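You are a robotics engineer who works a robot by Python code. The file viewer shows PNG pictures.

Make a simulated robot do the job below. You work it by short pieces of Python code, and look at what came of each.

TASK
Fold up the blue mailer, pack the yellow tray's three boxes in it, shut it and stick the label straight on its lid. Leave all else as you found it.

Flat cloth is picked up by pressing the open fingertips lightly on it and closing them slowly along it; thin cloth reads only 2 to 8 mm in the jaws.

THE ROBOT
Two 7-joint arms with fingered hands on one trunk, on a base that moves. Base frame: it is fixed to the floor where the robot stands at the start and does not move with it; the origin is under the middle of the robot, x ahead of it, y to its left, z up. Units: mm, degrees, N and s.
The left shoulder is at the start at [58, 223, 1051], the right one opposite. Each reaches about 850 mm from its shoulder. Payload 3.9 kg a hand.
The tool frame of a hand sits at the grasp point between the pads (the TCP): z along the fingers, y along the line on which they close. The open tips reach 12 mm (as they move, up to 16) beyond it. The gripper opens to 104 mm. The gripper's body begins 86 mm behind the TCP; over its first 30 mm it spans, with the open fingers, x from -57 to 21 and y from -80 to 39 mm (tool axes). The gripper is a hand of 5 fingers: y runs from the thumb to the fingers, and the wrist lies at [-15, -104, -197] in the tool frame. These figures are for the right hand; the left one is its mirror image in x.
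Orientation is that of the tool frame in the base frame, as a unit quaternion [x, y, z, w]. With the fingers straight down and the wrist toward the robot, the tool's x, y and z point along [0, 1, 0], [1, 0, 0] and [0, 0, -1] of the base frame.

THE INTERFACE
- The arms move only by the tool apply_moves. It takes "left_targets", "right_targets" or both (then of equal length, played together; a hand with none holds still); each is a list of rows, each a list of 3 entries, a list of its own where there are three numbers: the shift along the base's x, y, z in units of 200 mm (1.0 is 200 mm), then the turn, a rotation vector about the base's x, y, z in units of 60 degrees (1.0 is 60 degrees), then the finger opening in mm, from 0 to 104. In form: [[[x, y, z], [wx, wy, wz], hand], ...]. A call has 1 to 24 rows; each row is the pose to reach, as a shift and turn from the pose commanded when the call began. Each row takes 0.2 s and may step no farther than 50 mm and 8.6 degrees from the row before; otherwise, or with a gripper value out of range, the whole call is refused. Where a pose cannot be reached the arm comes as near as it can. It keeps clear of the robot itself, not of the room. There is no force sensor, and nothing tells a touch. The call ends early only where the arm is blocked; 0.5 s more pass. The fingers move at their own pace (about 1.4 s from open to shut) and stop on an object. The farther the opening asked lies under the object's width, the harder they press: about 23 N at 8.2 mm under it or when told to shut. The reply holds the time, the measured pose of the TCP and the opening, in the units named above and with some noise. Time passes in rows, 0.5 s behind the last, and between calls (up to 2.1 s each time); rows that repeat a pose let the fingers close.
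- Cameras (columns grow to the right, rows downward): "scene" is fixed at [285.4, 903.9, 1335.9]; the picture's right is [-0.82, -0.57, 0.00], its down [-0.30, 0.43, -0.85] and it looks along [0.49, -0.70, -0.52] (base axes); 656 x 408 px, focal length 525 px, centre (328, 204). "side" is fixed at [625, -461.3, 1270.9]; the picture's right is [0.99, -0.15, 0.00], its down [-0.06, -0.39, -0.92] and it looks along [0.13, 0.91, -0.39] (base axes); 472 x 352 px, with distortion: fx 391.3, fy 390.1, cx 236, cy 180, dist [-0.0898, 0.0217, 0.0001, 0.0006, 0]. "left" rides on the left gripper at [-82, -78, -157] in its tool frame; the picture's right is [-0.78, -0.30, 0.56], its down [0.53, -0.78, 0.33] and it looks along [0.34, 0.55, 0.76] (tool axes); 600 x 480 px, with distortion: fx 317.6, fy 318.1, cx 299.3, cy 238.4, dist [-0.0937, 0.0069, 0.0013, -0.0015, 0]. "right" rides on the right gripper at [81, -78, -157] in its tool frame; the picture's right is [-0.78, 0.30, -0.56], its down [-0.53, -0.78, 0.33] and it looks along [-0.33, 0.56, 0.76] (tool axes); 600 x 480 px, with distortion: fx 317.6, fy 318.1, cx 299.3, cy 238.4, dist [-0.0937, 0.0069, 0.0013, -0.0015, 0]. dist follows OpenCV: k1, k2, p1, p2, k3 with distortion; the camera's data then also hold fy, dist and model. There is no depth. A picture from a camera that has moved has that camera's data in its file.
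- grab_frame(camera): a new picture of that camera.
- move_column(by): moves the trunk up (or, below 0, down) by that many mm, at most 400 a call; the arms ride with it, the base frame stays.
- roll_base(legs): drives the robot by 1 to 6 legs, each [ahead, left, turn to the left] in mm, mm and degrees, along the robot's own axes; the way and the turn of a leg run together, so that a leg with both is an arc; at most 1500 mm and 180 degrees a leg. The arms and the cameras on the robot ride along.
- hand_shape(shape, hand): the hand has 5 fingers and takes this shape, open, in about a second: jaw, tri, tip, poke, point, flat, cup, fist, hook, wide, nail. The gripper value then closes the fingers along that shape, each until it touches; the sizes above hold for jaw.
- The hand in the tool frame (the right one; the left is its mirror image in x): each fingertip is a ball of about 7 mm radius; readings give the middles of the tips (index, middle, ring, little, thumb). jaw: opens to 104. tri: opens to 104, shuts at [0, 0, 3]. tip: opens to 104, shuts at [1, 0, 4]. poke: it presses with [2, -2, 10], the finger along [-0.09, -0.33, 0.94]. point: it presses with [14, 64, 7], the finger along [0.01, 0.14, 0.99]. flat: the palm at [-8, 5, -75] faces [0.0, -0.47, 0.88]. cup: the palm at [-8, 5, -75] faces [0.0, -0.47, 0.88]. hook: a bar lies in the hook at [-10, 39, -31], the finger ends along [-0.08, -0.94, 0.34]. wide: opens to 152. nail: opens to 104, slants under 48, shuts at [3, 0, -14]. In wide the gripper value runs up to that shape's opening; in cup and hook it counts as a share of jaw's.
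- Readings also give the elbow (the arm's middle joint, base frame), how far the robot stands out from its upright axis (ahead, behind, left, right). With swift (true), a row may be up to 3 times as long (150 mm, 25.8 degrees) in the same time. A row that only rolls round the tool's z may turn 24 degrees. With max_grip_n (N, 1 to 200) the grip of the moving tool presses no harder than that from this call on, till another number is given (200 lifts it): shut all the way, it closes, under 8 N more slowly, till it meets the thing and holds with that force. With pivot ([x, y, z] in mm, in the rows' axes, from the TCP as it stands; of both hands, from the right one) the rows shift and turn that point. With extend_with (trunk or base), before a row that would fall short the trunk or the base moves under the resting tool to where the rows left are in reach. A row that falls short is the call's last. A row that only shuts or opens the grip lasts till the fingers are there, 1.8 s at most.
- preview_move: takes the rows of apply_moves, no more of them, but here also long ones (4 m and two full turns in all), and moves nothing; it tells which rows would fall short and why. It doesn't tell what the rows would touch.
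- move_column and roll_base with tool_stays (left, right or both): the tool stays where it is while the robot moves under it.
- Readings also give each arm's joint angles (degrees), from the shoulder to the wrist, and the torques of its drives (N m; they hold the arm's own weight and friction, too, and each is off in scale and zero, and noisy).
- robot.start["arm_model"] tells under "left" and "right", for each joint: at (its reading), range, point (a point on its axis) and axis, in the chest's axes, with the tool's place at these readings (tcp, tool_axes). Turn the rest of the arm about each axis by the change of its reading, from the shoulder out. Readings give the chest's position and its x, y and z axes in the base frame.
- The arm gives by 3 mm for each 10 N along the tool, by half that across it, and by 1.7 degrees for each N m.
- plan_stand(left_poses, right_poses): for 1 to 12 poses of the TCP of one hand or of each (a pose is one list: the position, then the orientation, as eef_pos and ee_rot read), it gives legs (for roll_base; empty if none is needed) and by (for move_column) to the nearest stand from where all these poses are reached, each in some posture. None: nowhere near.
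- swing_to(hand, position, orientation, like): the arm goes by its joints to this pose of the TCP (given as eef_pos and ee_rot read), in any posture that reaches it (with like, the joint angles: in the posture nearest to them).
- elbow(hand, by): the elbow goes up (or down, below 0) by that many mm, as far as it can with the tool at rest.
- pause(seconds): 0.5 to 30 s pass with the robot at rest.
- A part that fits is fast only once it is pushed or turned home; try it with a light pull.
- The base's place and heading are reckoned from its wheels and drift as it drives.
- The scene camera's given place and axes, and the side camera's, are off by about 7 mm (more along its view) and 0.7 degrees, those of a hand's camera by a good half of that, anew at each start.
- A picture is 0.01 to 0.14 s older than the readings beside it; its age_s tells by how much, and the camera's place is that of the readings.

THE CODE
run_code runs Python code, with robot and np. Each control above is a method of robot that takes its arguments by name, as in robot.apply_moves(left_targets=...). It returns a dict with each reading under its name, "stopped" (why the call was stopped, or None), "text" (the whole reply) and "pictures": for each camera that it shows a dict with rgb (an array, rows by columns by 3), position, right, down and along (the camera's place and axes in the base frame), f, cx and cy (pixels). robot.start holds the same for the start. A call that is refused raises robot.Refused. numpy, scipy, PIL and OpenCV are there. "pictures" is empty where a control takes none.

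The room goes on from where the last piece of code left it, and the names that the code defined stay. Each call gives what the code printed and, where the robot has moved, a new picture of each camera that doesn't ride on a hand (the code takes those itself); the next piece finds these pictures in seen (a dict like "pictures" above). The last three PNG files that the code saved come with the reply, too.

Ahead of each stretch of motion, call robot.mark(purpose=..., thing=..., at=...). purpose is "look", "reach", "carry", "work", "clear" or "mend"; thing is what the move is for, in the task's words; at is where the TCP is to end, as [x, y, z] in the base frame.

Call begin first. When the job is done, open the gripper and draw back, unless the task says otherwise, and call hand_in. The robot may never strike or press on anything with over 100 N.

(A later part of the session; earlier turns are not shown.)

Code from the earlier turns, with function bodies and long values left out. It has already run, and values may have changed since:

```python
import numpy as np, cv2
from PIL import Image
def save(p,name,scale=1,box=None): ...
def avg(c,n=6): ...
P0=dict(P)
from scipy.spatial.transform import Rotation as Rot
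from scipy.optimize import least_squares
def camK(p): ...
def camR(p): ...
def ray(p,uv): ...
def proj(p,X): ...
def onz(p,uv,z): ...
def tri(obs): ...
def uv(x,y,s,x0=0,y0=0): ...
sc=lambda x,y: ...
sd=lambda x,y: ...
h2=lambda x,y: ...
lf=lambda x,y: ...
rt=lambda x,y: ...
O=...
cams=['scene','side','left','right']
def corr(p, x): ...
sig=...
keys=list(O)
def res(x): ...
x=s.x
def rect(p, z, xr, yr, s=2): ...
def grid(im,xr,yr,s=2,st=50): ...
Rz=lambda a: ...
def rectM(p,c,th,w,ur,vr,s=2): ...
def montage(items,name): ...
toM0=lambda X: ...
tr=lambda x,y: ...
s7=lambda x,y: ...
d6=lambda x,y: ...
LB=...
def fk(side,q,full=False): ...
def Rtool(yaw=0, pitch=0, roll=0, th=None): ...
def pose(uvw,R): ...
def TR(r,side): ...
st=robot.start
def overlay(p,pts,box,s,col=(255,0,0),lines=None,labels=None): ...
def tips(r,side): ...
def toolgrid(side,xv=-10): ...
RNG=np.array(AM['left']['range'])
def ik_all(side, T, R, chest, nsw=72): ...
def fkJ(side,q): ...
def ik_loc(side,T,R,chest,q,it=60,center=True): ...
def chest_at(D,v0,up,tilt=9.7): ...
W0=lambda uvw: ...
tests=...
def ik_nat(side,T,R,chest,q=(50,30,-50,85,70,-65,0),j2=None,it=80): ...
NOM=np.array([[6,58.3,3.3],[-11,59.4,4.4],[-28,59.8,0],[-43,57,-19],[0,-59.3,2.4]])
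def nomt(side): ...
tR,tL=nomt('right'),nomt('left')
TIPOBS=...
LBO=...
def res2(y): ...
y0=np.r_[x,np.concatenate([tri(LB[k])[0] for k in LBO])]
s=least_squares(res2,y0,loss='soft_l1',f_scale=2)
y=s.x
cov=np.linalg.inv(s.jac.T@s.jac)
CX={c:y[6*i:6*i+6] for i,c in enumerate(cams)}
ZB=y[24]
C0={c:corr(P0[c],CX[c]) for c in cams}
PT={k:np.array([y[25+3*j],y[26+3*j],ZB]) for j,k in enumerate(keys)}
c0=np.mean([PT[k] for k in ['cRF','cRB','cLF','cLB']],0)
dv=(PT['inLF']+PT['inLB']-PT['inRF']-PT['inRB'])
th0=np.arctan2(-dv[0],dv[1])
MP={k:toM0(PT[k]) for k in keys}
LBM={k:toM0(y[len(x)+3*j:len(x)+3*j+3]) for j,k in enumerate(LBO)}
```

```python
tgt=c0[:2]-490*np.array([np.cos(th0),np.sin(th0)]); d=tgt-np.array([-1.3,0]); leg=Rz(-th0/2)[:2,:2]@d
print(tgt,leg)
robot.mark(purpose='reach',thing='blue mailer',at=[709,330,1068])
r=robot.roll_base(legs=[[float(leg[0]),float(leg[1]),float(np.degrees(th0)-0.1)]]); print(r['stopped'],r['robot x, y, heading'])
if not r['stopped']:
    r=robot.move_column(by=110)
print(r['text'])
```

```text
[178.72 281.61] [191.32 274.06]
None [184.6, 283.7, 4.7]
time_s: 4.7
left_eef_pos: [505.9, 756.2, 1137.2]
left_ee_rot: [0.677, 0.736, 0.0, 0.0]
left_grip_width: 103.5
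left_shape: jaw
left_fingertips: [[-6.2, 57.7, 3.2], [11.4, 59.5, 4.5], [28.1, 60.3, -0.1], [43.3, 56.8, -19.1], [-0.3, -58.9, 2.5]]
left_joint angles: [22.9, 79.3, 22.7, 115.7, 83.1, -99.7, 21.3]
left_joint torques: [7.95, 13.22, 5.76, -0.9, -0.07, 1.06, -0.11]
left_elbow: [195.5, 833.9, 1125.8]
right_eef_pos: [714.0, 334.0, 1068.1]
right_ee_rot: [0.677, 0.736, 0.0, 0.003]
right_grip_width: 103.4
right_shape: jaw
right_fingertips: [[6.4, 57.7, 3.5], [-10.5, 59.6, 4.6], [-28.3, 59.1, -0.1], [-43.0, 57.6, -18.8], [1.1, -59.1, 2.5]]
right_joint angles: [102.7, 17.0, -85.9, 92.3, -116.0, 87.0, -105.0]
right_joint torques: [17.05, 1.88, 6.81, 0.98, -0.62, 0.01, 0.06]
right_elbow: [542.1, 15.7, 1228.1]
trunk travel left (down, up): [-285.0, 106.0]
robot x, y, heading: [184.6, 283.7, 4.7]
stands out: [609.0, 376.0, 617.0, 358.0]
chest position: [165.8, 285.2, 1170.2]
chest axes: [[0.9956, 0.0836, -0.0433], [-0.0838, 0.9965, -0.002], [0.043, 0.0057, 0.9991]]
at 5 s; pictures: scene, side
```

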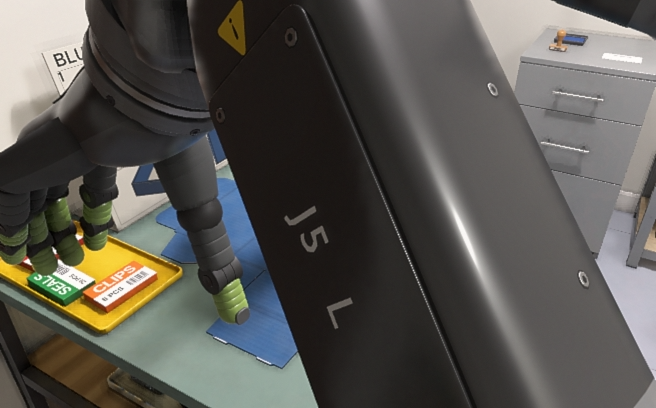

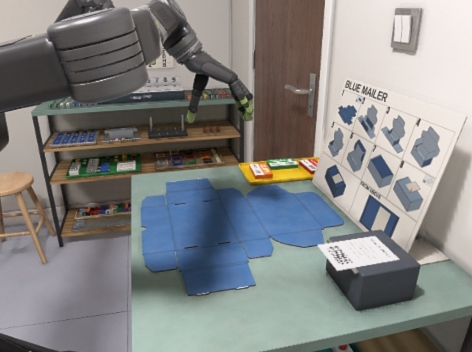

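```python
DR=np.zeros(3)  # world->odometry drift: dx,dy,dyaw(rad) about c0
def w2o(X): return (np.array(X)-c0)@Rz(DR[2]).T+c0+[DR[0],DR[1],0]
def cam(c,n=3):
    p=corr(avg(c,n),CX[c])
    if c in('scene','side'):
        p['position']=w2o(p['position'])
        for k in('right','down','along'): p[k]=Rz(DR[2])@p[k]
    return p
S=r
A={c:cam(c,5) for c in ('left','right','side')}
pts=np.array([PT[k] for k in keys])
Image.fromarray(overlay(A['left'],pts,(250,0,600,280),4)).save('a.png')
Image.fromarray(overlay(A['right'],pts,(0,0,600,480),2.5)).save('b.png')
Image.fromarray(overlay(A['side'],np.vstack([tips(S,'left'),tips(S,'right')]),(140,0,300,140),6)).save('c.png')
```

```text
at 5 s; pictures: a.png, b.png, c.png
```

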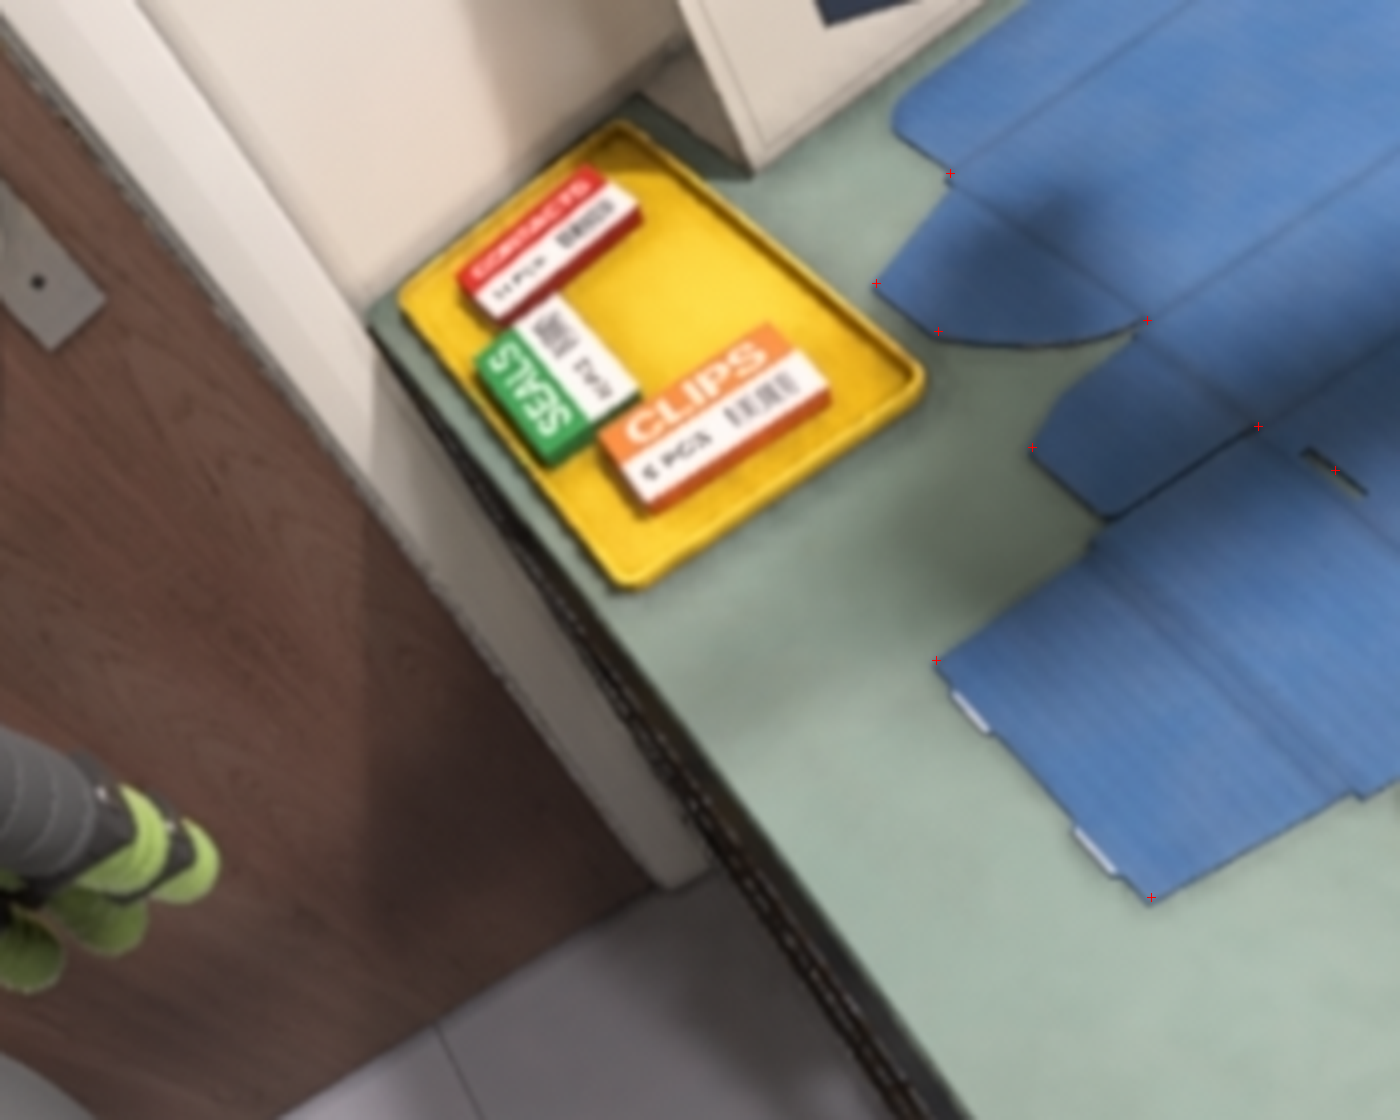

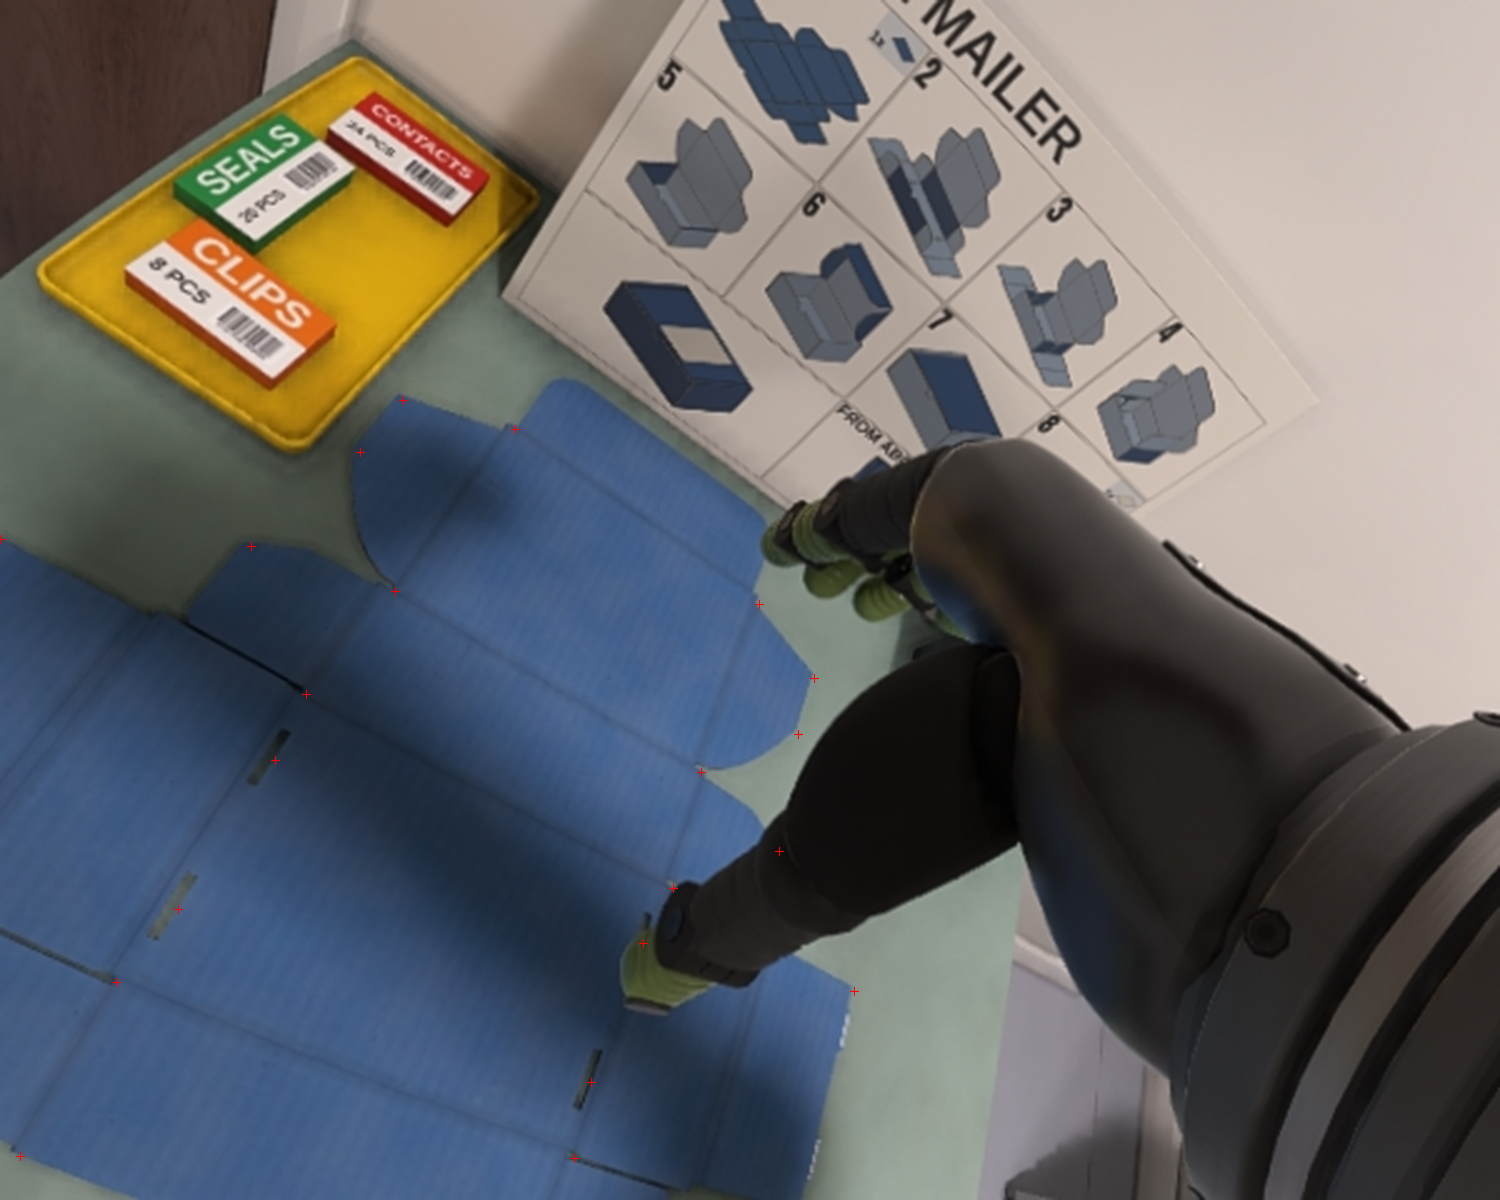

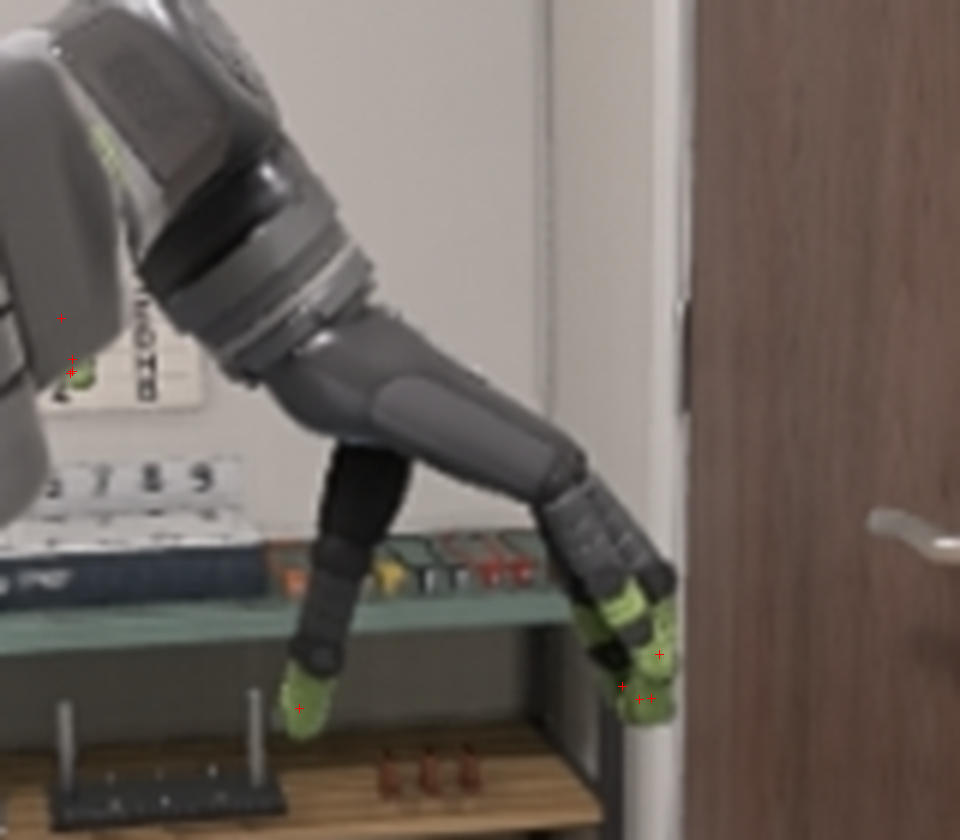

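```python
raw=lambda p,c:corr(p,np.zeros(6))
def uncorr(p,xc):
    q=dict(p); R=Rot.from_rotvec(np.radians(xc[3:6])).as_matrix()@camR(p); q['right'],q['down'],q['along']=R; q['position']=p['position']-R.T@xc[:3]; return q
FR={c+'0':(c,P0[c],0) for c in cams}
FR['left1']=('left',uncorr(A['left'],CX['left']),1); FR['right1']=('right',uncorr(A['right'],CX['right']),1); FR['side1']=('side',P0['side'],1)
OB={k:{c+'0':u for c,u in o.items()} for k,o in O.items()}
for k,o in LBO.items(): OB['lab'+k]={c+'0':u for c,u in o.items()}
r1=lambda x,y:uv(x,y,2.5); l1=lambda x,y:uv(x,y,4,250,0)
for k,u in dict(slotLB=(268,757),slotLF=(172,906),cLB=(303,691),cLF=(113,980),cRF=(572,1156),slotRF=(588,1079),inRB=(851,988),dR1=(810,675),dR2=(796,730),lRB=(701,769),lLB=(394,586),dL1=(398,395),dL2=(355,447),earLB=(246,541),fwL=(14,1152),lLF=(507,424)).items(): OB[k]['right1']=r1(*u)
for k,u in dict(inLB=(937,664),inLF=(1151,903),earLB=(1030,455),dL1=(875,290),dL2=(938,338),lLB=(1145,325),cLB=(1257,429),slotLB=(1334,472),lLF=(947,180)).items(): OB[k]['left1']=l1(*u)
for k,(a,b,c_) in dict(oFL=[(641,584),(648,503),(125,268)],oFR=[(942,380),(831,383),(272,377)],oBR=[(806,303),(768,321),(336,326)],oBL=[(497,490),(597,431),(193,218)],oFLb=[(643,616),(654,517),(126,283)],oFRb=[(945,411),(832,398),(272,391)],
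 gFL=[(387,545),(548,453),(174,183)],gFR=[(572,420),(640,391),(254,243)],gBR=[(347,294),(558,294),(354,167)],gBL=[(162,406),(473,361),(283,111)],
 rFL=[(212,347),(500,320),(327,129)],rFR=[(497,165),(641,202),(451,217)],rBR=[(370,107),(588,163),(490,175)],rBL=[(82,283),(456,271),(372,91)]).items():
    OB[k]={'scene0':tr(*a),'left1':l1(*b),'right1':r1(*c_)}
TO=[(c+'0',u,X) for c,u,X in TIPOBS]+[('side1',uv(305,713,6,140,0),tips(S,'right')[4])]
c00=c0.copy()
def BA():
    ks=list(OB); fs=list(FR); nf=len(fs); n0=28+6*nf
    def cams_(z):
        C={}
        for i,f in enumerate(fs):
            c,p,e=FR[f]; j=cams.index(c); q=corr(p,z[6*j:6*j+6])
            if c in('left','right'): q=corr(q,z[28+6*i:34+6*i])
            C[f]=q
        return C
    def to_o(X,z): return (X-c00)@Rz(np.radians(z[27])).T+c00+[z[25],z[26],0]
    def from_o(X,z): return (X-c00-[z[25],z[26],0])@Rz(np.radians(z[27]))+c00
    idx={f:[j for j,k in enumerate(ks) if f in OB[k]] for f in fs}; U={f:np.array([OB[ks[j]][f] for j in idx[f]]) for f in fs}
    flat=[j for j,k in enumerate(ks) if k in keys]
    def rs(z):
        C=cams_(z); X=z[n0:].reshape(-1,3); out=[z[:24]/np.concatenate([sig[c] for c in cams]),z[25:28]/[5,5,.5],z[28:n0]/np.tile([.4,.4,.4,.08,.08,.08],nf),(X[flat,2]-z[24])/.3]
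        for f in fs:
            if not idx[f]: continue
            Y=X[idx[f]]
            if FR[f][2] and FR[f][0] in('left','right'): Y=to_o(Y,z)
            out.append(((proj(C[f],Y)-U[f])/.45).ravel())
        for f,u,Xt in TO:
            c=FR[f][0]; Y=from_o(Xt,z) if (FR[f][2] and c in('scene','side')) else Xt
            out.append((proj(C[f],Y)[0]-u)/(.8 if c in('scene','side') else 1.2))
        return np.concatenate(out)
    z0=np.zeros(n0+3*len(ks)); z0[:24]=np.concatenate([CX[c] for c in cams]); z0[24]=ZB; C=cams_(z0)
    for j,k in enumerate(ks): z0[n0+3*j:n0+3*j+3]=tri([(C[f],u) for f,u in OB[k].items()])[0]
    s=least_squares(rs,z0,loss='soft_l1',f_scale=2); z=s.x; sd_=np.sqrt(np.diag(np.linalg.inv(s.jac.T@s.jac)))
    print(z[:24].reshape(4,6),z[24:28],sd_[24:28],np.sqrt(np.mean(s.fun**2)))
    return z,{k:z[n0+3*j:n0+3*j+3] for j,k in enumerate(ks)}
z,PW=BA()
CX={c:z[6*i:6*i+6] for i,c in enumerate(cams)}; ZB=z[24]; DR=np.array([z[25],z[26],np.radians(z[27])])
def w2o(X): return (np.array(X)-c00)@Rz(DR[2]).T+c00+[DR[0],DR[1],0]
PO={k:w2o(v) for k,v in PW.items()}
c0=np.mean([PO[k] for k in ['cRF','cRB','cLF','cLB']],0); c0[2]=ZB
dv=(PO['inLF']+PO['inLB']-PO['inRF']-PO['inRB']); th0=np.arctan2(-dv[0],dv[1]); print(c0,np.degrees(th0))
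MP={k:toM0(v) for k,v in PO.items()}
for k in MP: print(k,MP[k],end='; ')
```

```text
[[ 2.08 -1.56 10.84 -0.29  0.05  0.15]
 [ 2.5   5.04 -6.09 -0.5   0.54  0.29]
 [-6.8   2.58 -1.39 -0.05 -0.15  0.07]
 [-0.8   1.4  -5.22 -0.18 -0.08 -0.03]] [821.94  -0.26   1.96   0.19] [0.7  0.86 0.94 0.11] 0.750995673287731
[667.12 323.41 821.94] 4.826706883005519
slotRF [ -34.87 -101.25    0.09]; slotRB [  35.01 -101.25    0.12]; slotLF [-35.01 102.49   0.16]; slotLB [ 35.32 102.39   0.15]; inRF [ -59.76 -247.93   -0.04]; inRB [  60.4  -247.92   -0.05]; inLF [-59.98 248.44   0.  ]; inLB [ 60.62 248.74  -0.05]; earRF [-116.47 -166.71   -0.08]; cRF [ -68.25 -106.65    0.12]; cRB [  67.98 -106.94    0.33]; cLF [-68.09 107.04  -0.05]; cLB [ 68.36 106.55   0.25]; fwR [-133.38 -105.36   -0.35]; fwL [-134.18  105.12   -0.1 ]; earLF [-116.34  166.46   -0.17]; earRB [ 116.39 -166.44   -0.11]; earLB [116.9  167.48  -0.14]; dR1 [ 236.04 -154.35   -0.01]; dR2 [ 192.67 -155.28   -0.04]; dL1 [236.2  156.32   0.  ]; dL2 [192.85 155.88  -0.09]; lRB [135.93 -99.15   0.35]; lLB [136.5   99.56   0.01]; lRF [261.17 -95.63  -0.12]; lLF [263.84  98.    -0.12]; labFL [ 167.49 -257.39   72.83]; labFR [ 167.02 -334.11   72.79]; labBR [ 281.92 -334.17   73.79]; labBL [ 281.91 -257.67   73.54]; oFL [198.09 292.27  15.  ]; oFR [191.65 205.55  16.05]; oBR [241.97 201.9   15.94]; oBL [245.66 290.02  19.75]; oFLb [198.97 292.47   3.99]; oFRb [193.2  205.07   4.13]; gFL [258.88 312.01  15.05]; gFR [256.55 261.91  15.24]; gBR [343.74 258.56  17.72]; gBL [345.67 309.1   17.32]; rFL [358.69 287.01  14.92]; rFR [361.13 199.84  15.85]; rBR [411.54 201.38  18.12]; rBL [407.85 288.44  17.79];
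at 5 s; pictures: none, as the robot has not moved
```

```python
CMD={}; GR={'left':104,'right':104}
def W(uvw): return c0+Rz(th0)@np.array(uvw,float)
def M(X): return (np.array(X)-c0)@Rz(th0)
def chest(r): return np.array(r['chest position']),np.array(r['chest axes']).T
def report(r,sides=('left','right')):
    global S
    S=r
    if r['stopped']: print('STOPPED',r['stopped'])
    for s_ in sides:
        T,R=TR(r,s_); e=''
        if s_ in CMD: e='err %s %.1fdeg'%(Rz(th0).T@(T-CMD[s_][0]),np.degrees(Rot.from_matrix(R@CMD[s_][1].T).magnitude()))
        print(s_,'tcp',M(T),e,'g',r[s_+'_grip_width'],'q',np.round(r[s_+'_joint angles']),'tq',r[s_+'_joint torques'])
        print('   tips',M(tips(r,s_)).round(1).tolist())
    known=('time_s','left_','right_','trunk travel','robot x','stands out','chest ')
    for l in r['text'].split('\n'):
        if not l.startswith(known): print('  >>',l)
def swing(side,uvw,R,like=None):
    if like is None:
        like,e,el=ik_nat(side,W(uvw),R,chest(S)); print('like',like.round(),e)
    r=robot.swing_to(hand=side,position=[float(a) for a in W(uvw)],orientation=[float(a) for a in Rot.from_matrix(R).as_quat()],like=[float(a) for a in like])
    CMD[side]=(W(uvw),R); report(r,(side,)); return r
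robot.mark(purpose='reach',thing='blue mailer, front wall',at=W([-125,-65,80]).tolist())
r=robot.hand_shape(shape='nail',hand='right'); print(r['right_fingertips'],r['right_grip_width'])
swing('right',[-125,-65,80],Rtool(10,20))
robot.mark(purpose='reach',thing='blue mailer, floor',at=W([-10,35,60]).tolist())
swing('left',[-10,35,60],Rtool(-90,0))
print(S['chest position'],S['trunk travel left (down, up)'])
```

```text
[[1.1, 58.1, 3.4], [-9.2, -2.6, -44.3], [-25.0, -6.7, -53.0], [-35.4, -9.6, -57.2], [1.1, -59.1, 2.5]] 103.3
like [ 15.  22. -48. 142. -13. -91.  41.] 1.302446348448666e-13
right tcp [-124.35  -63.98   80.86] err [0.65 1.02 0.86] 0.2deg g 104.1 q [ 34.  34. -65. 143.  -7. -95.  62.] tq [8.8, 2.92, 3.62, 5.15, -0.83, 0.57, 0.13]
   tips [[-70.3, -54.7, 99.5], [-141.7, -75.4, 124.0], [-144.9, -92.9, 130.3], [-145.9, -105.3, 135.7], [-179.0, -74.2, 59.2]]
like [ 57.  23. -51.  87.  80. -80. -42.] 2.2480566058727014e-13
left tcp [-9.02 33.67 59.36] err [ 0.98 -1.33 -0.64] 0.2deg g 103.6 q [ 57.  23. -51.  87.  79. -80. -42.] tq [17.47, 0.64, 6.53, 3.83, 0.54, 0.82, -0.2]
   tips [[-15.3, -24.0, 56.0], [2.2, -25.9, 54.7], [18.9, -26.7, 59.3], [34.2, -23.3, 78.4], [-9.2, 92.6, 57.0]]
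[165.9, 283.4, 1169.0] [-285.0, 106.0]
at 13 s; pictures: scene, side
```

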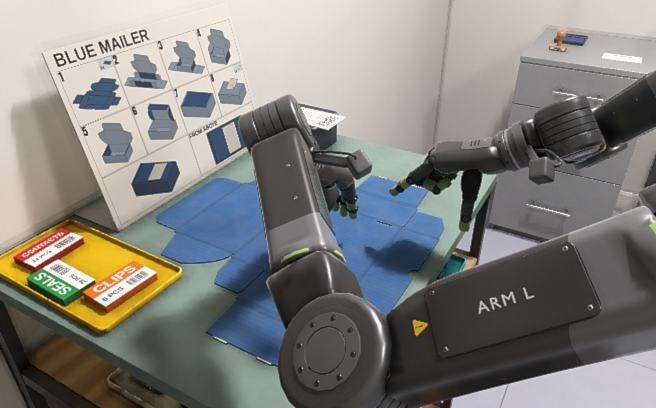

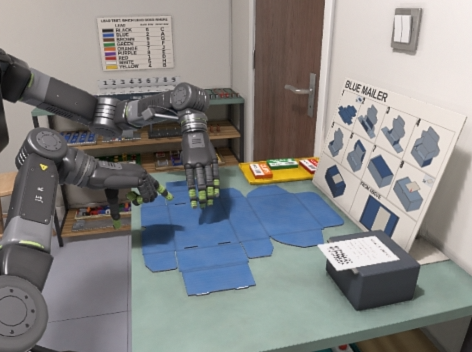

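```python
from scipy.spatial.transform import Slerp
def seg(a,b,n):
    (T0,R0,g0),(T1,R1,g1)=a,b; rv=Rot.from_matrix(R1@R0.T).as_rotvec()
    return [(T0+(T1-T0)*k/n,Rot.from_rotvec(rv*k/n).as_matrix()@R0,g0+(g1-g0)*k/n) for k in range(1,n+1)]
def path(side,wps,step=35,ang=8):
    # wps: (uvw, R or None, grip or None[, rows])
    cur=(CMD[side][0],CMD[side][1],GR[side]); out=[]
    for w in wps:
        nx=(W(w[0]) if w[0] is not None else cur[0],cur[1] if w[1] is None else w[1],cur[2] if w[2] is None else w[2])
        n=max(1,int(np.ceil(np.linalg.norm(nx[0]-cur[0])/step)),int(np.ceil(np.degrees(Rot.from_matrix(nx[1]@cur[1].T).magnitude())/ang)))
        if len(w)>3: n=max(w[3],int(np.ceil(np.linalg.norm(nx[0]-cur[0])/49)),int(np.ceil(np.degrees(Rot.from_matrix(nx[1]@cur[1].T).magnitude())/8.5)))
        out+=seg(cur,nx,n); cur=nx
    return out
def rows(side,ps):
    T0,R0=CMD[side]
    return [[[float(a) for a in (T-T0)/200],[float(a) for a in np.degrees(Rot.from_matrix(R@R0.T).as_rotvec())/60],float(np.clip(g,0,104))] for T,R,g in ps]
def go(left=None,right=None,preview=False,**kw):
    ps={s_:path(s_,w) for s_,w in(('left',left),('right',right)) if w}
    n=max(len(p) for p in ps.values())
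    for s_ in ps: ps[s_]+= [ps[s_][-1]]*(n-len(ps[s_]))
    if preview:
        ii=np.unique(np.linspace(0,n-1,min(n,24)).round().astype(int))
        print(n,'rows:',robot.preview_move(**{s_+'_targets':rows(s_,[p[i] for i in ii]) for s_,p in ps.items()})['text']); return
    nc=int(np.ceil(n/24)); per=int(np.ceil(n/nc))
    for i in range(0,n,per):
        r=robot.apply_moves(**{s_+'_targets':rows(s_,p[i:i+per]) for s_,p in ps.items()},**kw)
        for s_,p in ps.items():
            T,R,g=p[i:i+per][-1]; CMD[s_]=(T,R); GR[s_]=g
        if r['stopped']: break
    report(r); return r
robot.mark(purpose='reach',thing='blue mailer, floor and front wall',at=W([-10,30,9]).tolist())
go(left=[([-10,30,22],None,None,2),([-10,30,9],None,None,4)],right=[([-128,-62,40],None,40,6)])
A={c:cam(c) for c in cams}
save(A['left'],'a.png',2.5); save(A['right'],'b.png',2.5)
montage([(A['scene'],(380,140,500,250),6),(A['side'],(90,160,190,250),7)],'c.png')
```

```text
left tcp [-9.39 30.48 13.06] err [0.61 0.48 4.06] 1.0deg g 103.9 q [ 52.  22. -52.  84.  77. -75. -46.] tq [14.18, 0.38, 3.78, 2.81, 0.17, 0.54, -0.23]
   tips [[-15.6, -27.3, 10.8], [1.3, -27.7, 10.2], [18.7, -29.8, 14.3], [33.8, -26.0, 33.3], [-9.7, 89.3, 9.6]]
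right tcp [-128.46  -62.83   39.16] err [-0.46 -0.83 -0.84] 0.2deg g 40.1 q [ 30.  35. -69. 139. -13. -88.  65.] tq [8.2, 2.61, 3.1, 5.89, -0.86, 0.54, 0.14]
   tips [[-108.6, -58.3, 61.6], [-145.8, -74.2, 82.3], [-149.0, -91.8, 88.6], [-150.4, -103.6, 94.4], [-159.6, -67.3, 44.6]]
  >> left joints allow a turn about the tool's z of: [130.0, -130.0]
  >> right joints allow a turn about the tool's z of: [70.0, -320.0]
at 16 s; pictures: scene, side, a.png, b.png, c.png
```

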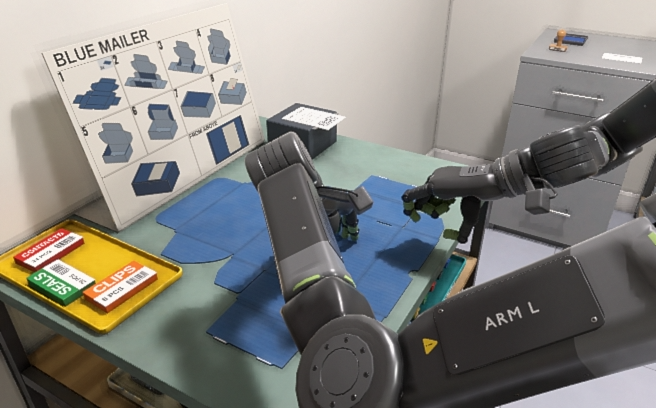

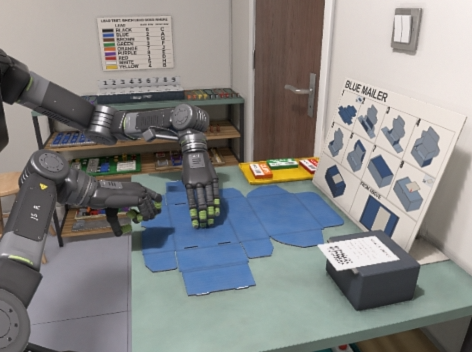

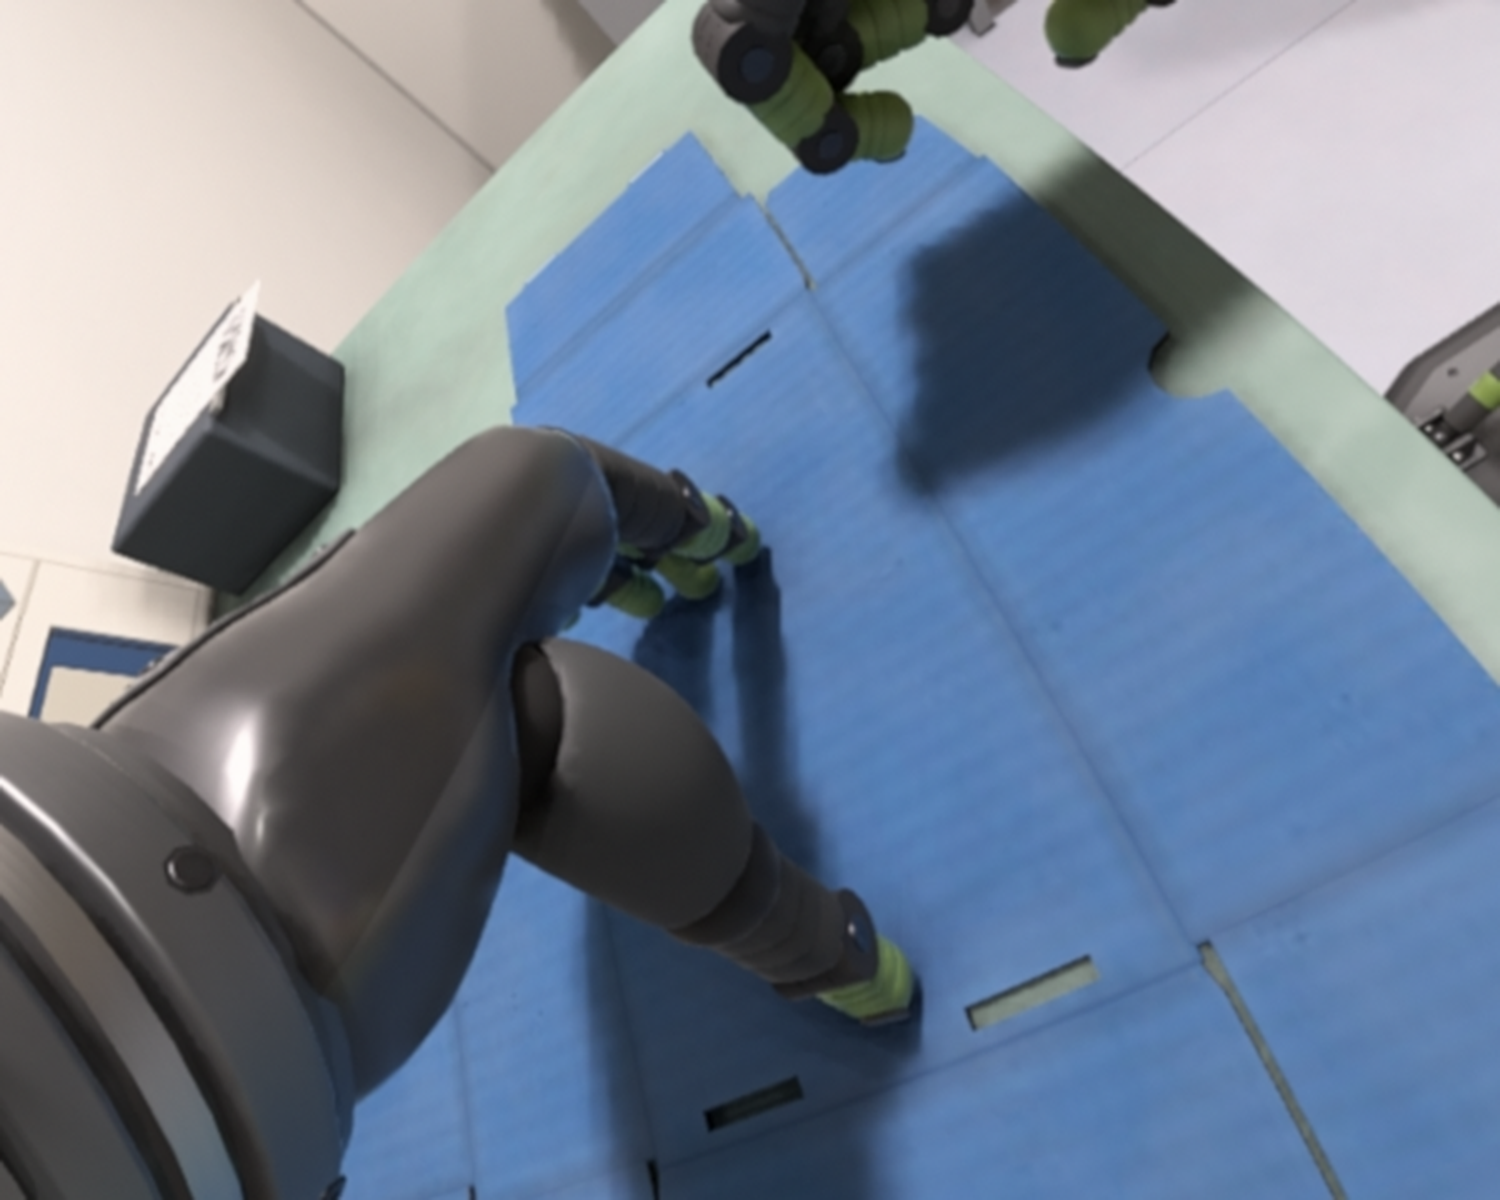

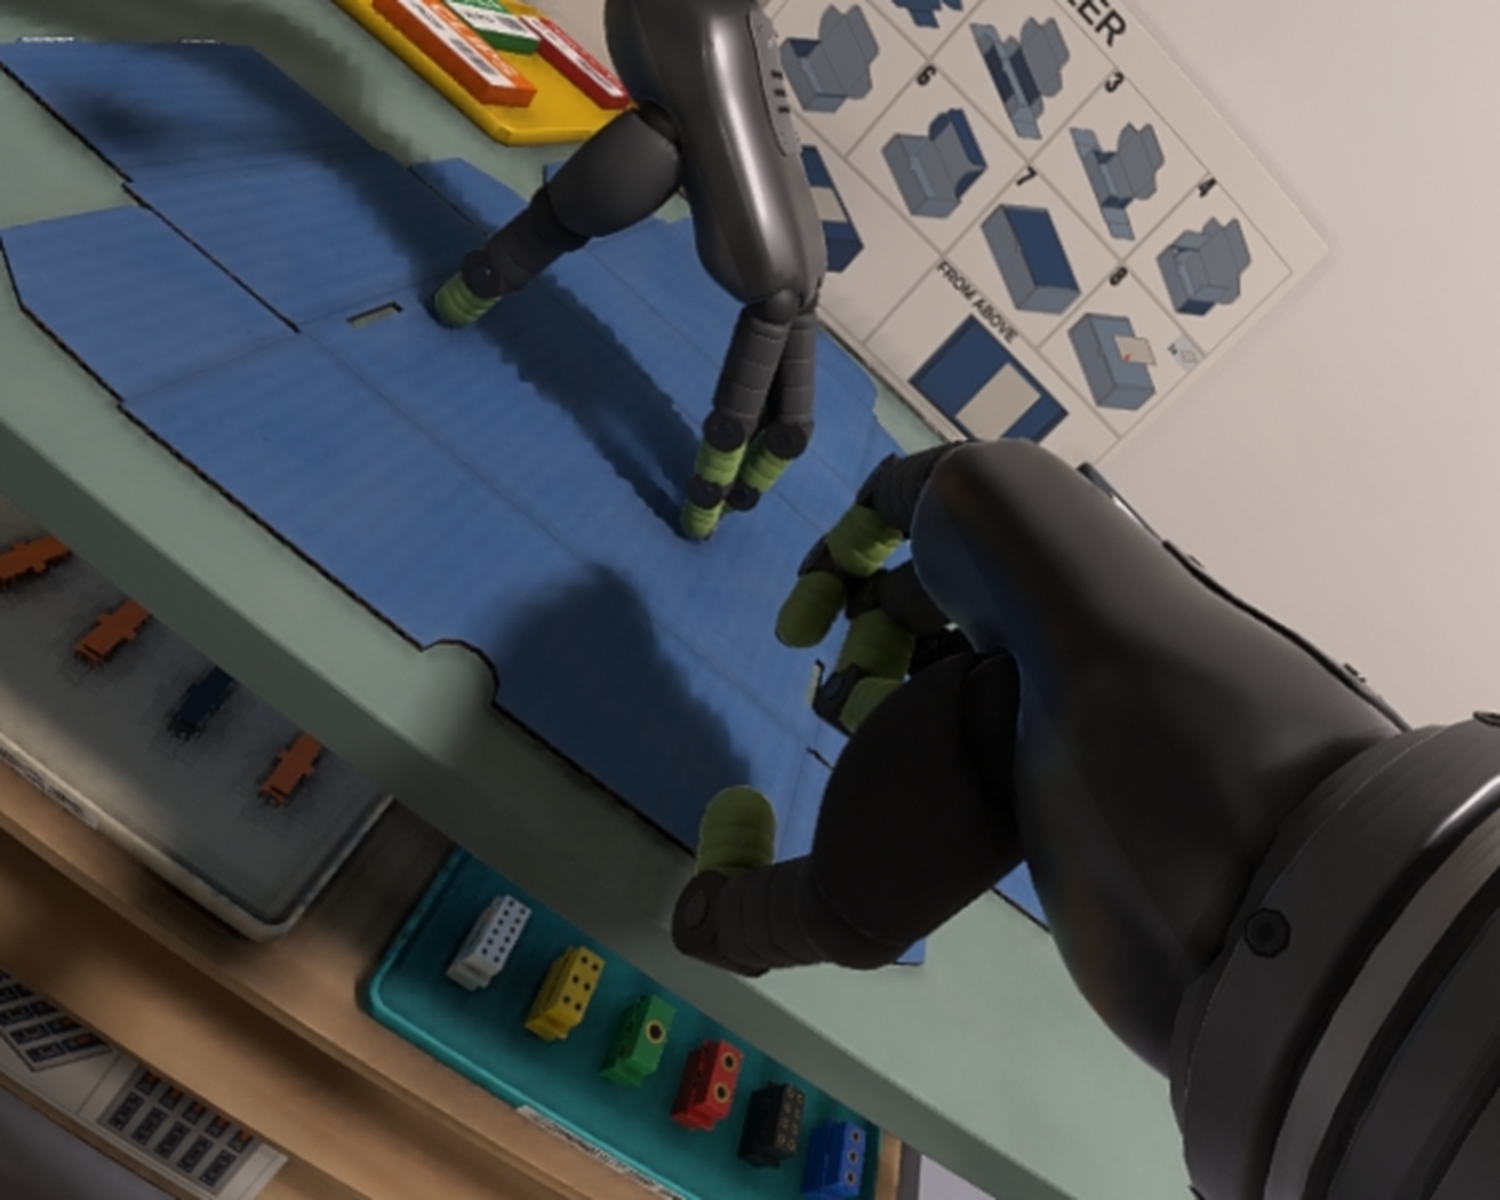

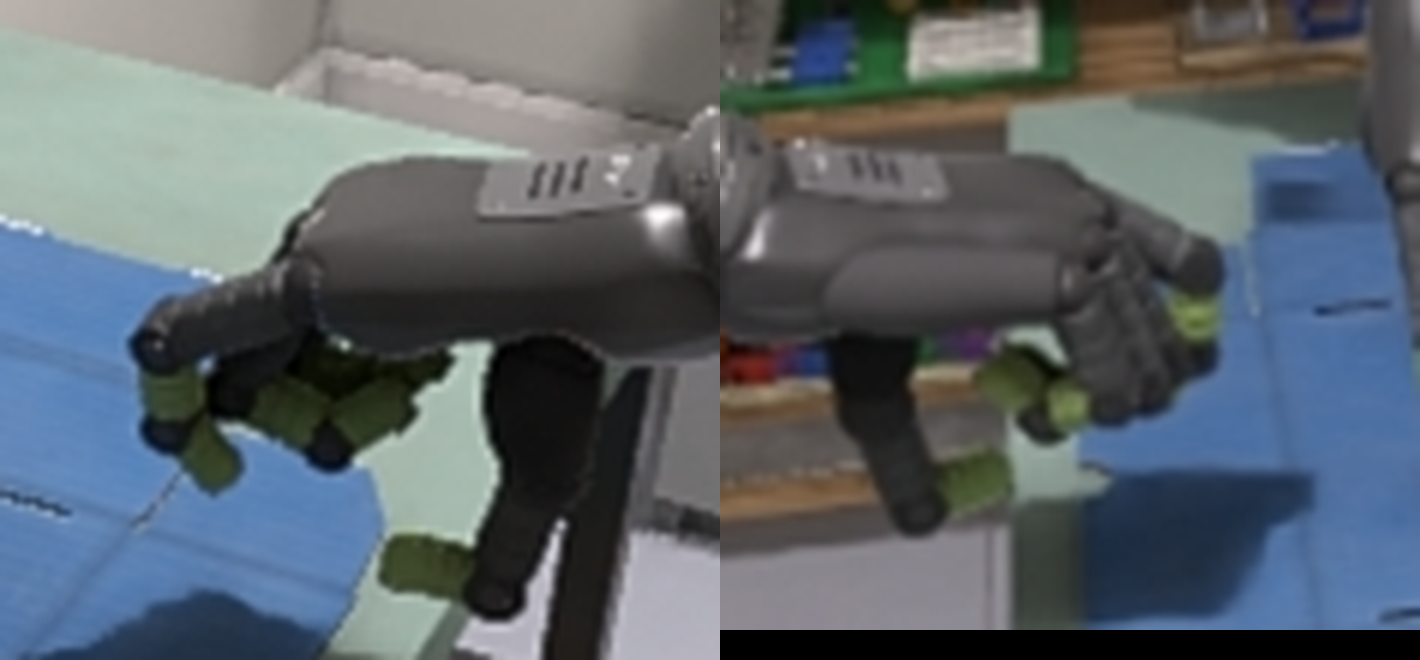

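```python
s6=lambda x,y:uv(x,y,6,380,140); d7=lambda x,y:uv(x-720,y,7,90,160)
T,R=TR(S,'right'); tl=lambda X:R.T@(X-T)
print(S['right_fingertips'])
for n,o in {'thumbIP':[(A['right'],r1(699,915)),(A['scene'],s6(497,598))],'thumbIP2':[(A['side'],d7(917,510)),(A['scene'],s6(495,592)),(A['right'],r1(712,925))],
 'thumbTip':[(A['right'],r1(737,822)),(A['scene'],s6(407,561)),(A['left'],r1(1078,27)),(A['side'],d7(990,475))],
 'idxDIP':[(A['left'],r1(825,145)),(A['scene'],s6(160,435))],'idxPIP':[(A['left'],r1(757,66)),(A['scene'],s6(150,350))],'idxTip':[(A['left'],r1(885,124)),(A['scene'],s6(219,467)),(A['right'],r1(802,620))]}.items():
    X,e=tri(o); print(n,M(X),tl(X),e)
A2={c:cam(c,8) for c in ('left','right')}
montage([(A2['left'],(270,0,470,80),7)],'a.png')
Image.fromarray(np.hstack([overlay(A2['right'],[W(MP[k]) for k in keys]+list(tips(S,'left')),(0,0,360,400),2.5),overlay(A2['left'],[W(MP[k]) for k in keys],(190,0,600,480),2.5)[:1000]])).save('b.png')
```

```text
[[1.0, 26.8, -14.1], [-8.1, -3.2, -47.1], [-24.8, -6.9, -55.2], [-36.2, -8.1, -61.8], [1.1, -27.7, -15.8]]
thumbIP [-181.13  -64.76   40.91] [  7.35 -48.46 -19.46] [0.1, 0.1]
thumbIP2 [-178.54  -70.75   37.42] [  1.   -48.24 -15.67] [0.5, 0.8, 0.6]
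thumbTip [-157.28  -65.58   43.44] [  2.36 -25.65 -13.88] [0.4, 0.4, 1.0, 0.6]
idxDIP [-94.36 -45.93  73.71] [ 10.7   46.14 -19.97] [0.8, 0.8]
idxPIP [-91.82 -40.22  99.94] [ 15.91  58.39 -43.42] [0.4, 0.4]
idxTip [-107.78  -55.56   62.49] [  3.55  28.3  -14.53] [0.5, 0.6, 0.1]
at 16 s; pictures: a.png, b.png
```

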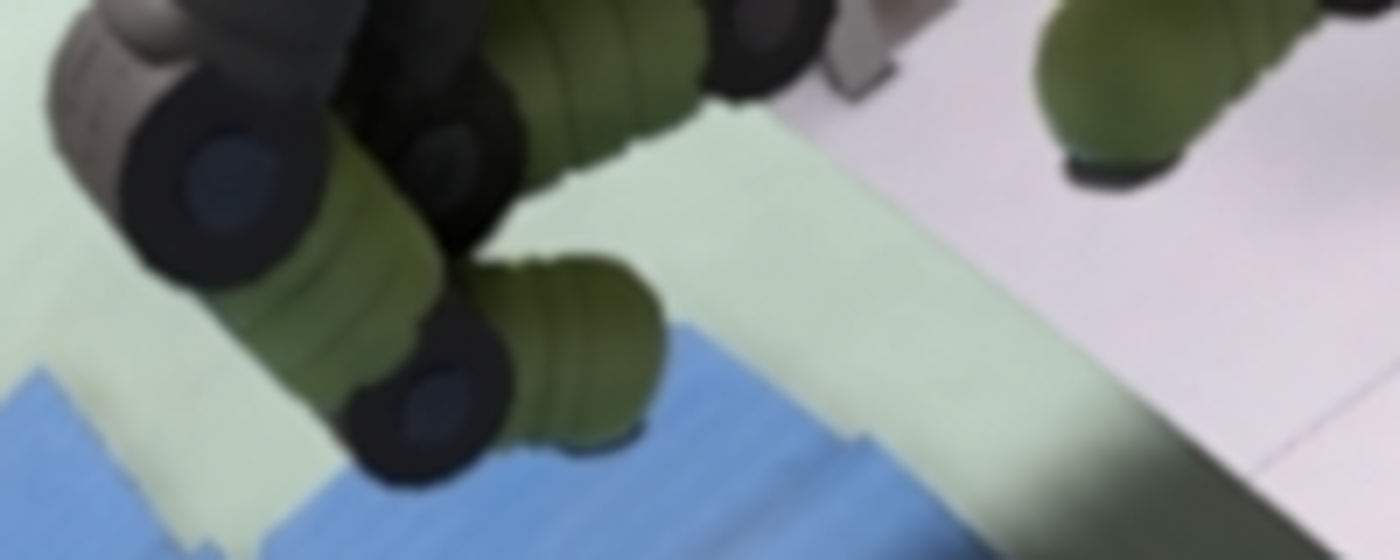

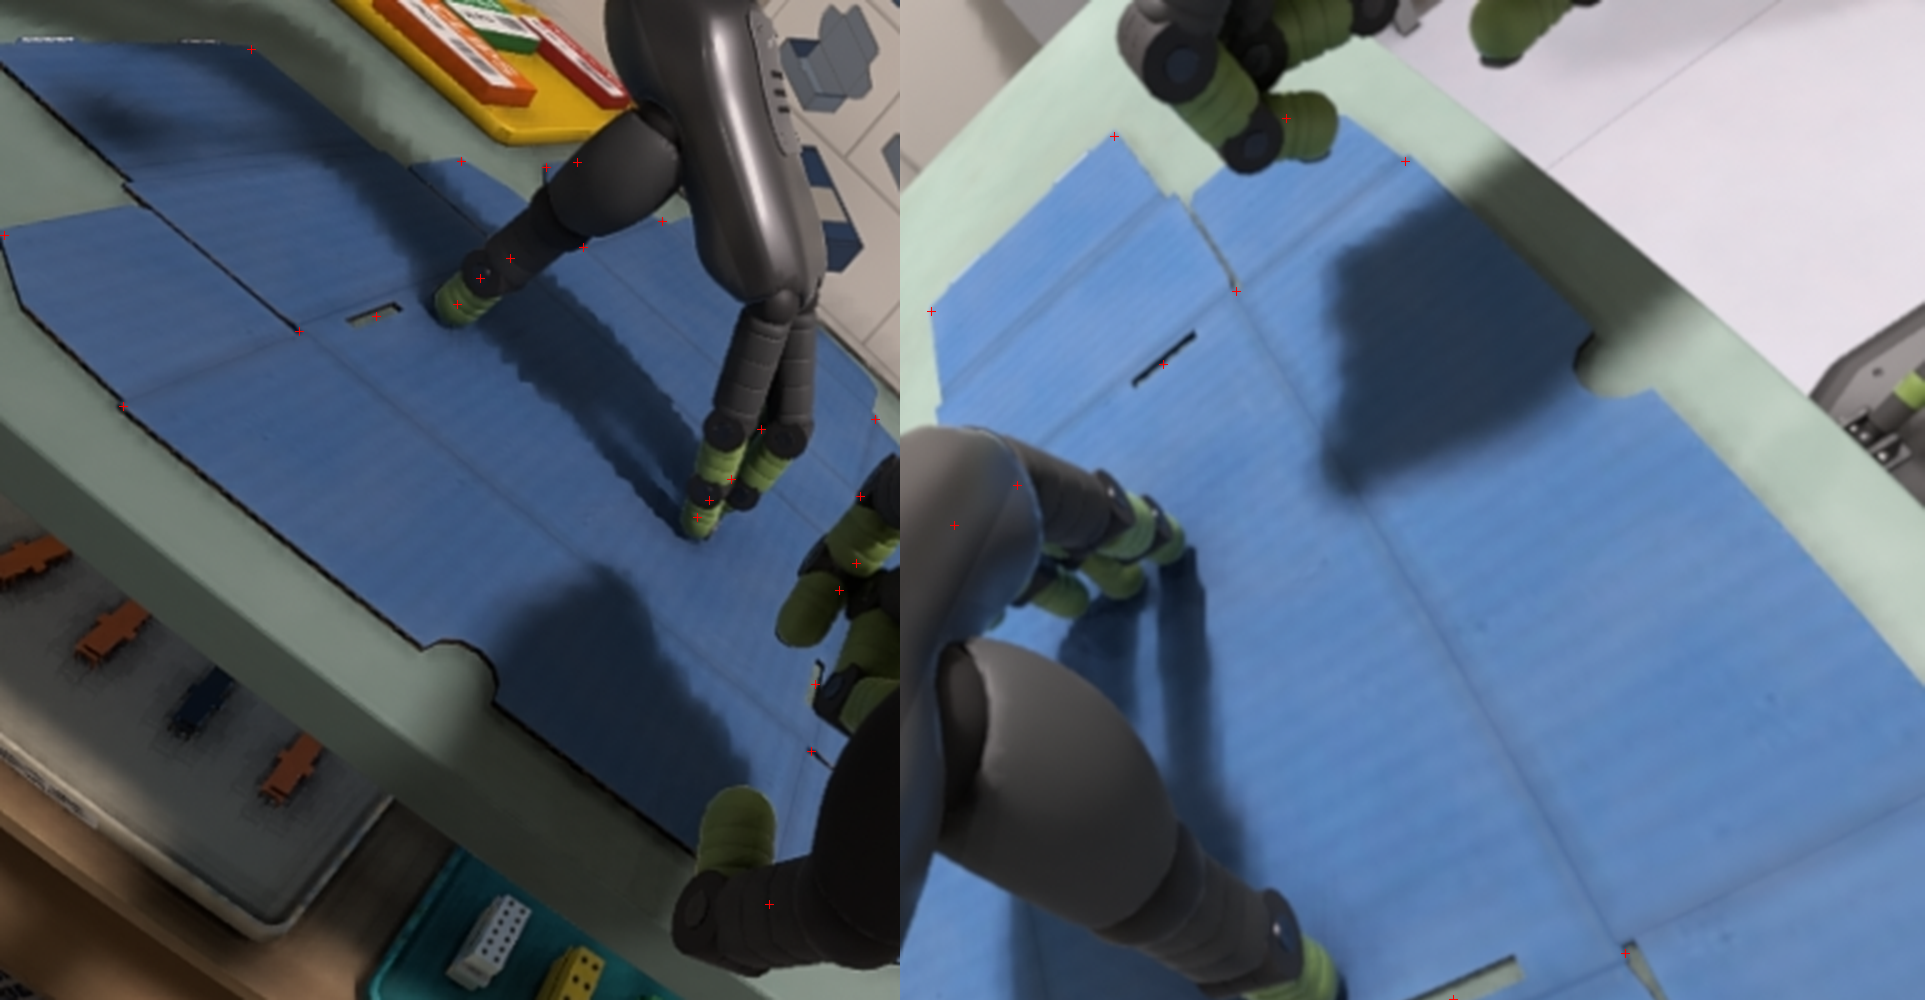

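```python
FR['left2']=('left',uncorr(A['left'],CX['left']),1); FR['right2']=('right',uncorr(A['right'],CX['right']),1)
for k,u in dict(slotLF=(1033,993),cLF=(1204,943),slotLB=(753,1103),slotRF=(739,359),cRF=(811,288),inRF=(691,132),inRB=(505,308),fwR=(985,156)).items(): OB[k]['left2']=r1(*u)
for k,u in dict(slotLF=(375,313),cLF=(298,328),fwL=(120,402),earLF=(0,232),inLB=(247,44),earLB=(461,158),cRF=(808,749)).items(): OB[k]['right2']=r1(*u)
T,R=TR(S,'left'); 
TO+=[('right2',r1(453,305),tips(S,'left')[4]),('right2',r1(699,520),tips(S,'left')[0])]
z,PW=BA()
CX={c:z[6*i:6*i+6] for i,c in enumerate(cams)}; ZB=z[24]; DR=np.array([z[25],z[26],np.radians(z[27])])
PO={k:w2o(v) for k,v in PW.items()}
c0=np.mean([PO[k] for k in ['cRF','cRB','cLF','cLB']],0); c0[2]=ZB
dv=(PO['inLF']+PO['inLB']-PO['inRF']-PO['inRB']); th0=np.arctan2(-dv[0],dv[1]); print(c0,np.degrees(th0))
MP={k:toM0(v) for k,v in PO.items()}
A2={c:cam(c,10) for c in ('left','right')}
montage([(A2['left'],(375,370,455,420),9),(A2['right'],(150,240,230,310),9)],'a.png')
for u in [(425,648),(497,703),(700,855),(200,468)]: print(M(onz(A2['right'],r1(*u),ZB)))
for u in [(1170,332),(1228,391),(1100,266),(1450,630)]: print(M(onz(A2['left'],r1(*u),ZB)))
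print(M(A2['left']['position']),M(A2['right']['position']))
```

```text
[[ 2.64 -1.15 11.66 -0.25  0.05  0.14]
 [ 2.76  5.08 -5.48 -0.48  0.49  0.29]
 [-7.23  3.36 -1.39 -0.02 -0.07  0.07]
 [-0.76  1.45 -5.61 -0.23 -0.07 -0.07]] [822.49  -0.6    2.34   0.18] [0.52 0.58 0.59 0.09] 0.7566736157210642
[666.35 323.52 822.49] 4.8847035838727155
[-134.47   11.35    0.  ]
[-134.35  -11.36    0.  ]
[-134.14  -79.83    0.  ]
[-134.06   80.93    0.  ]
[-133.93   -9.99    0.  ]
[-133.8    12.12    0.  ]
[-133.54  -39.81    0.  ]
[-133.82   78.56    0.  ]
[-84.14 111.84 169.68] [-272.54   -3.47  162.85]
at 16 s; pictures: a.png
```

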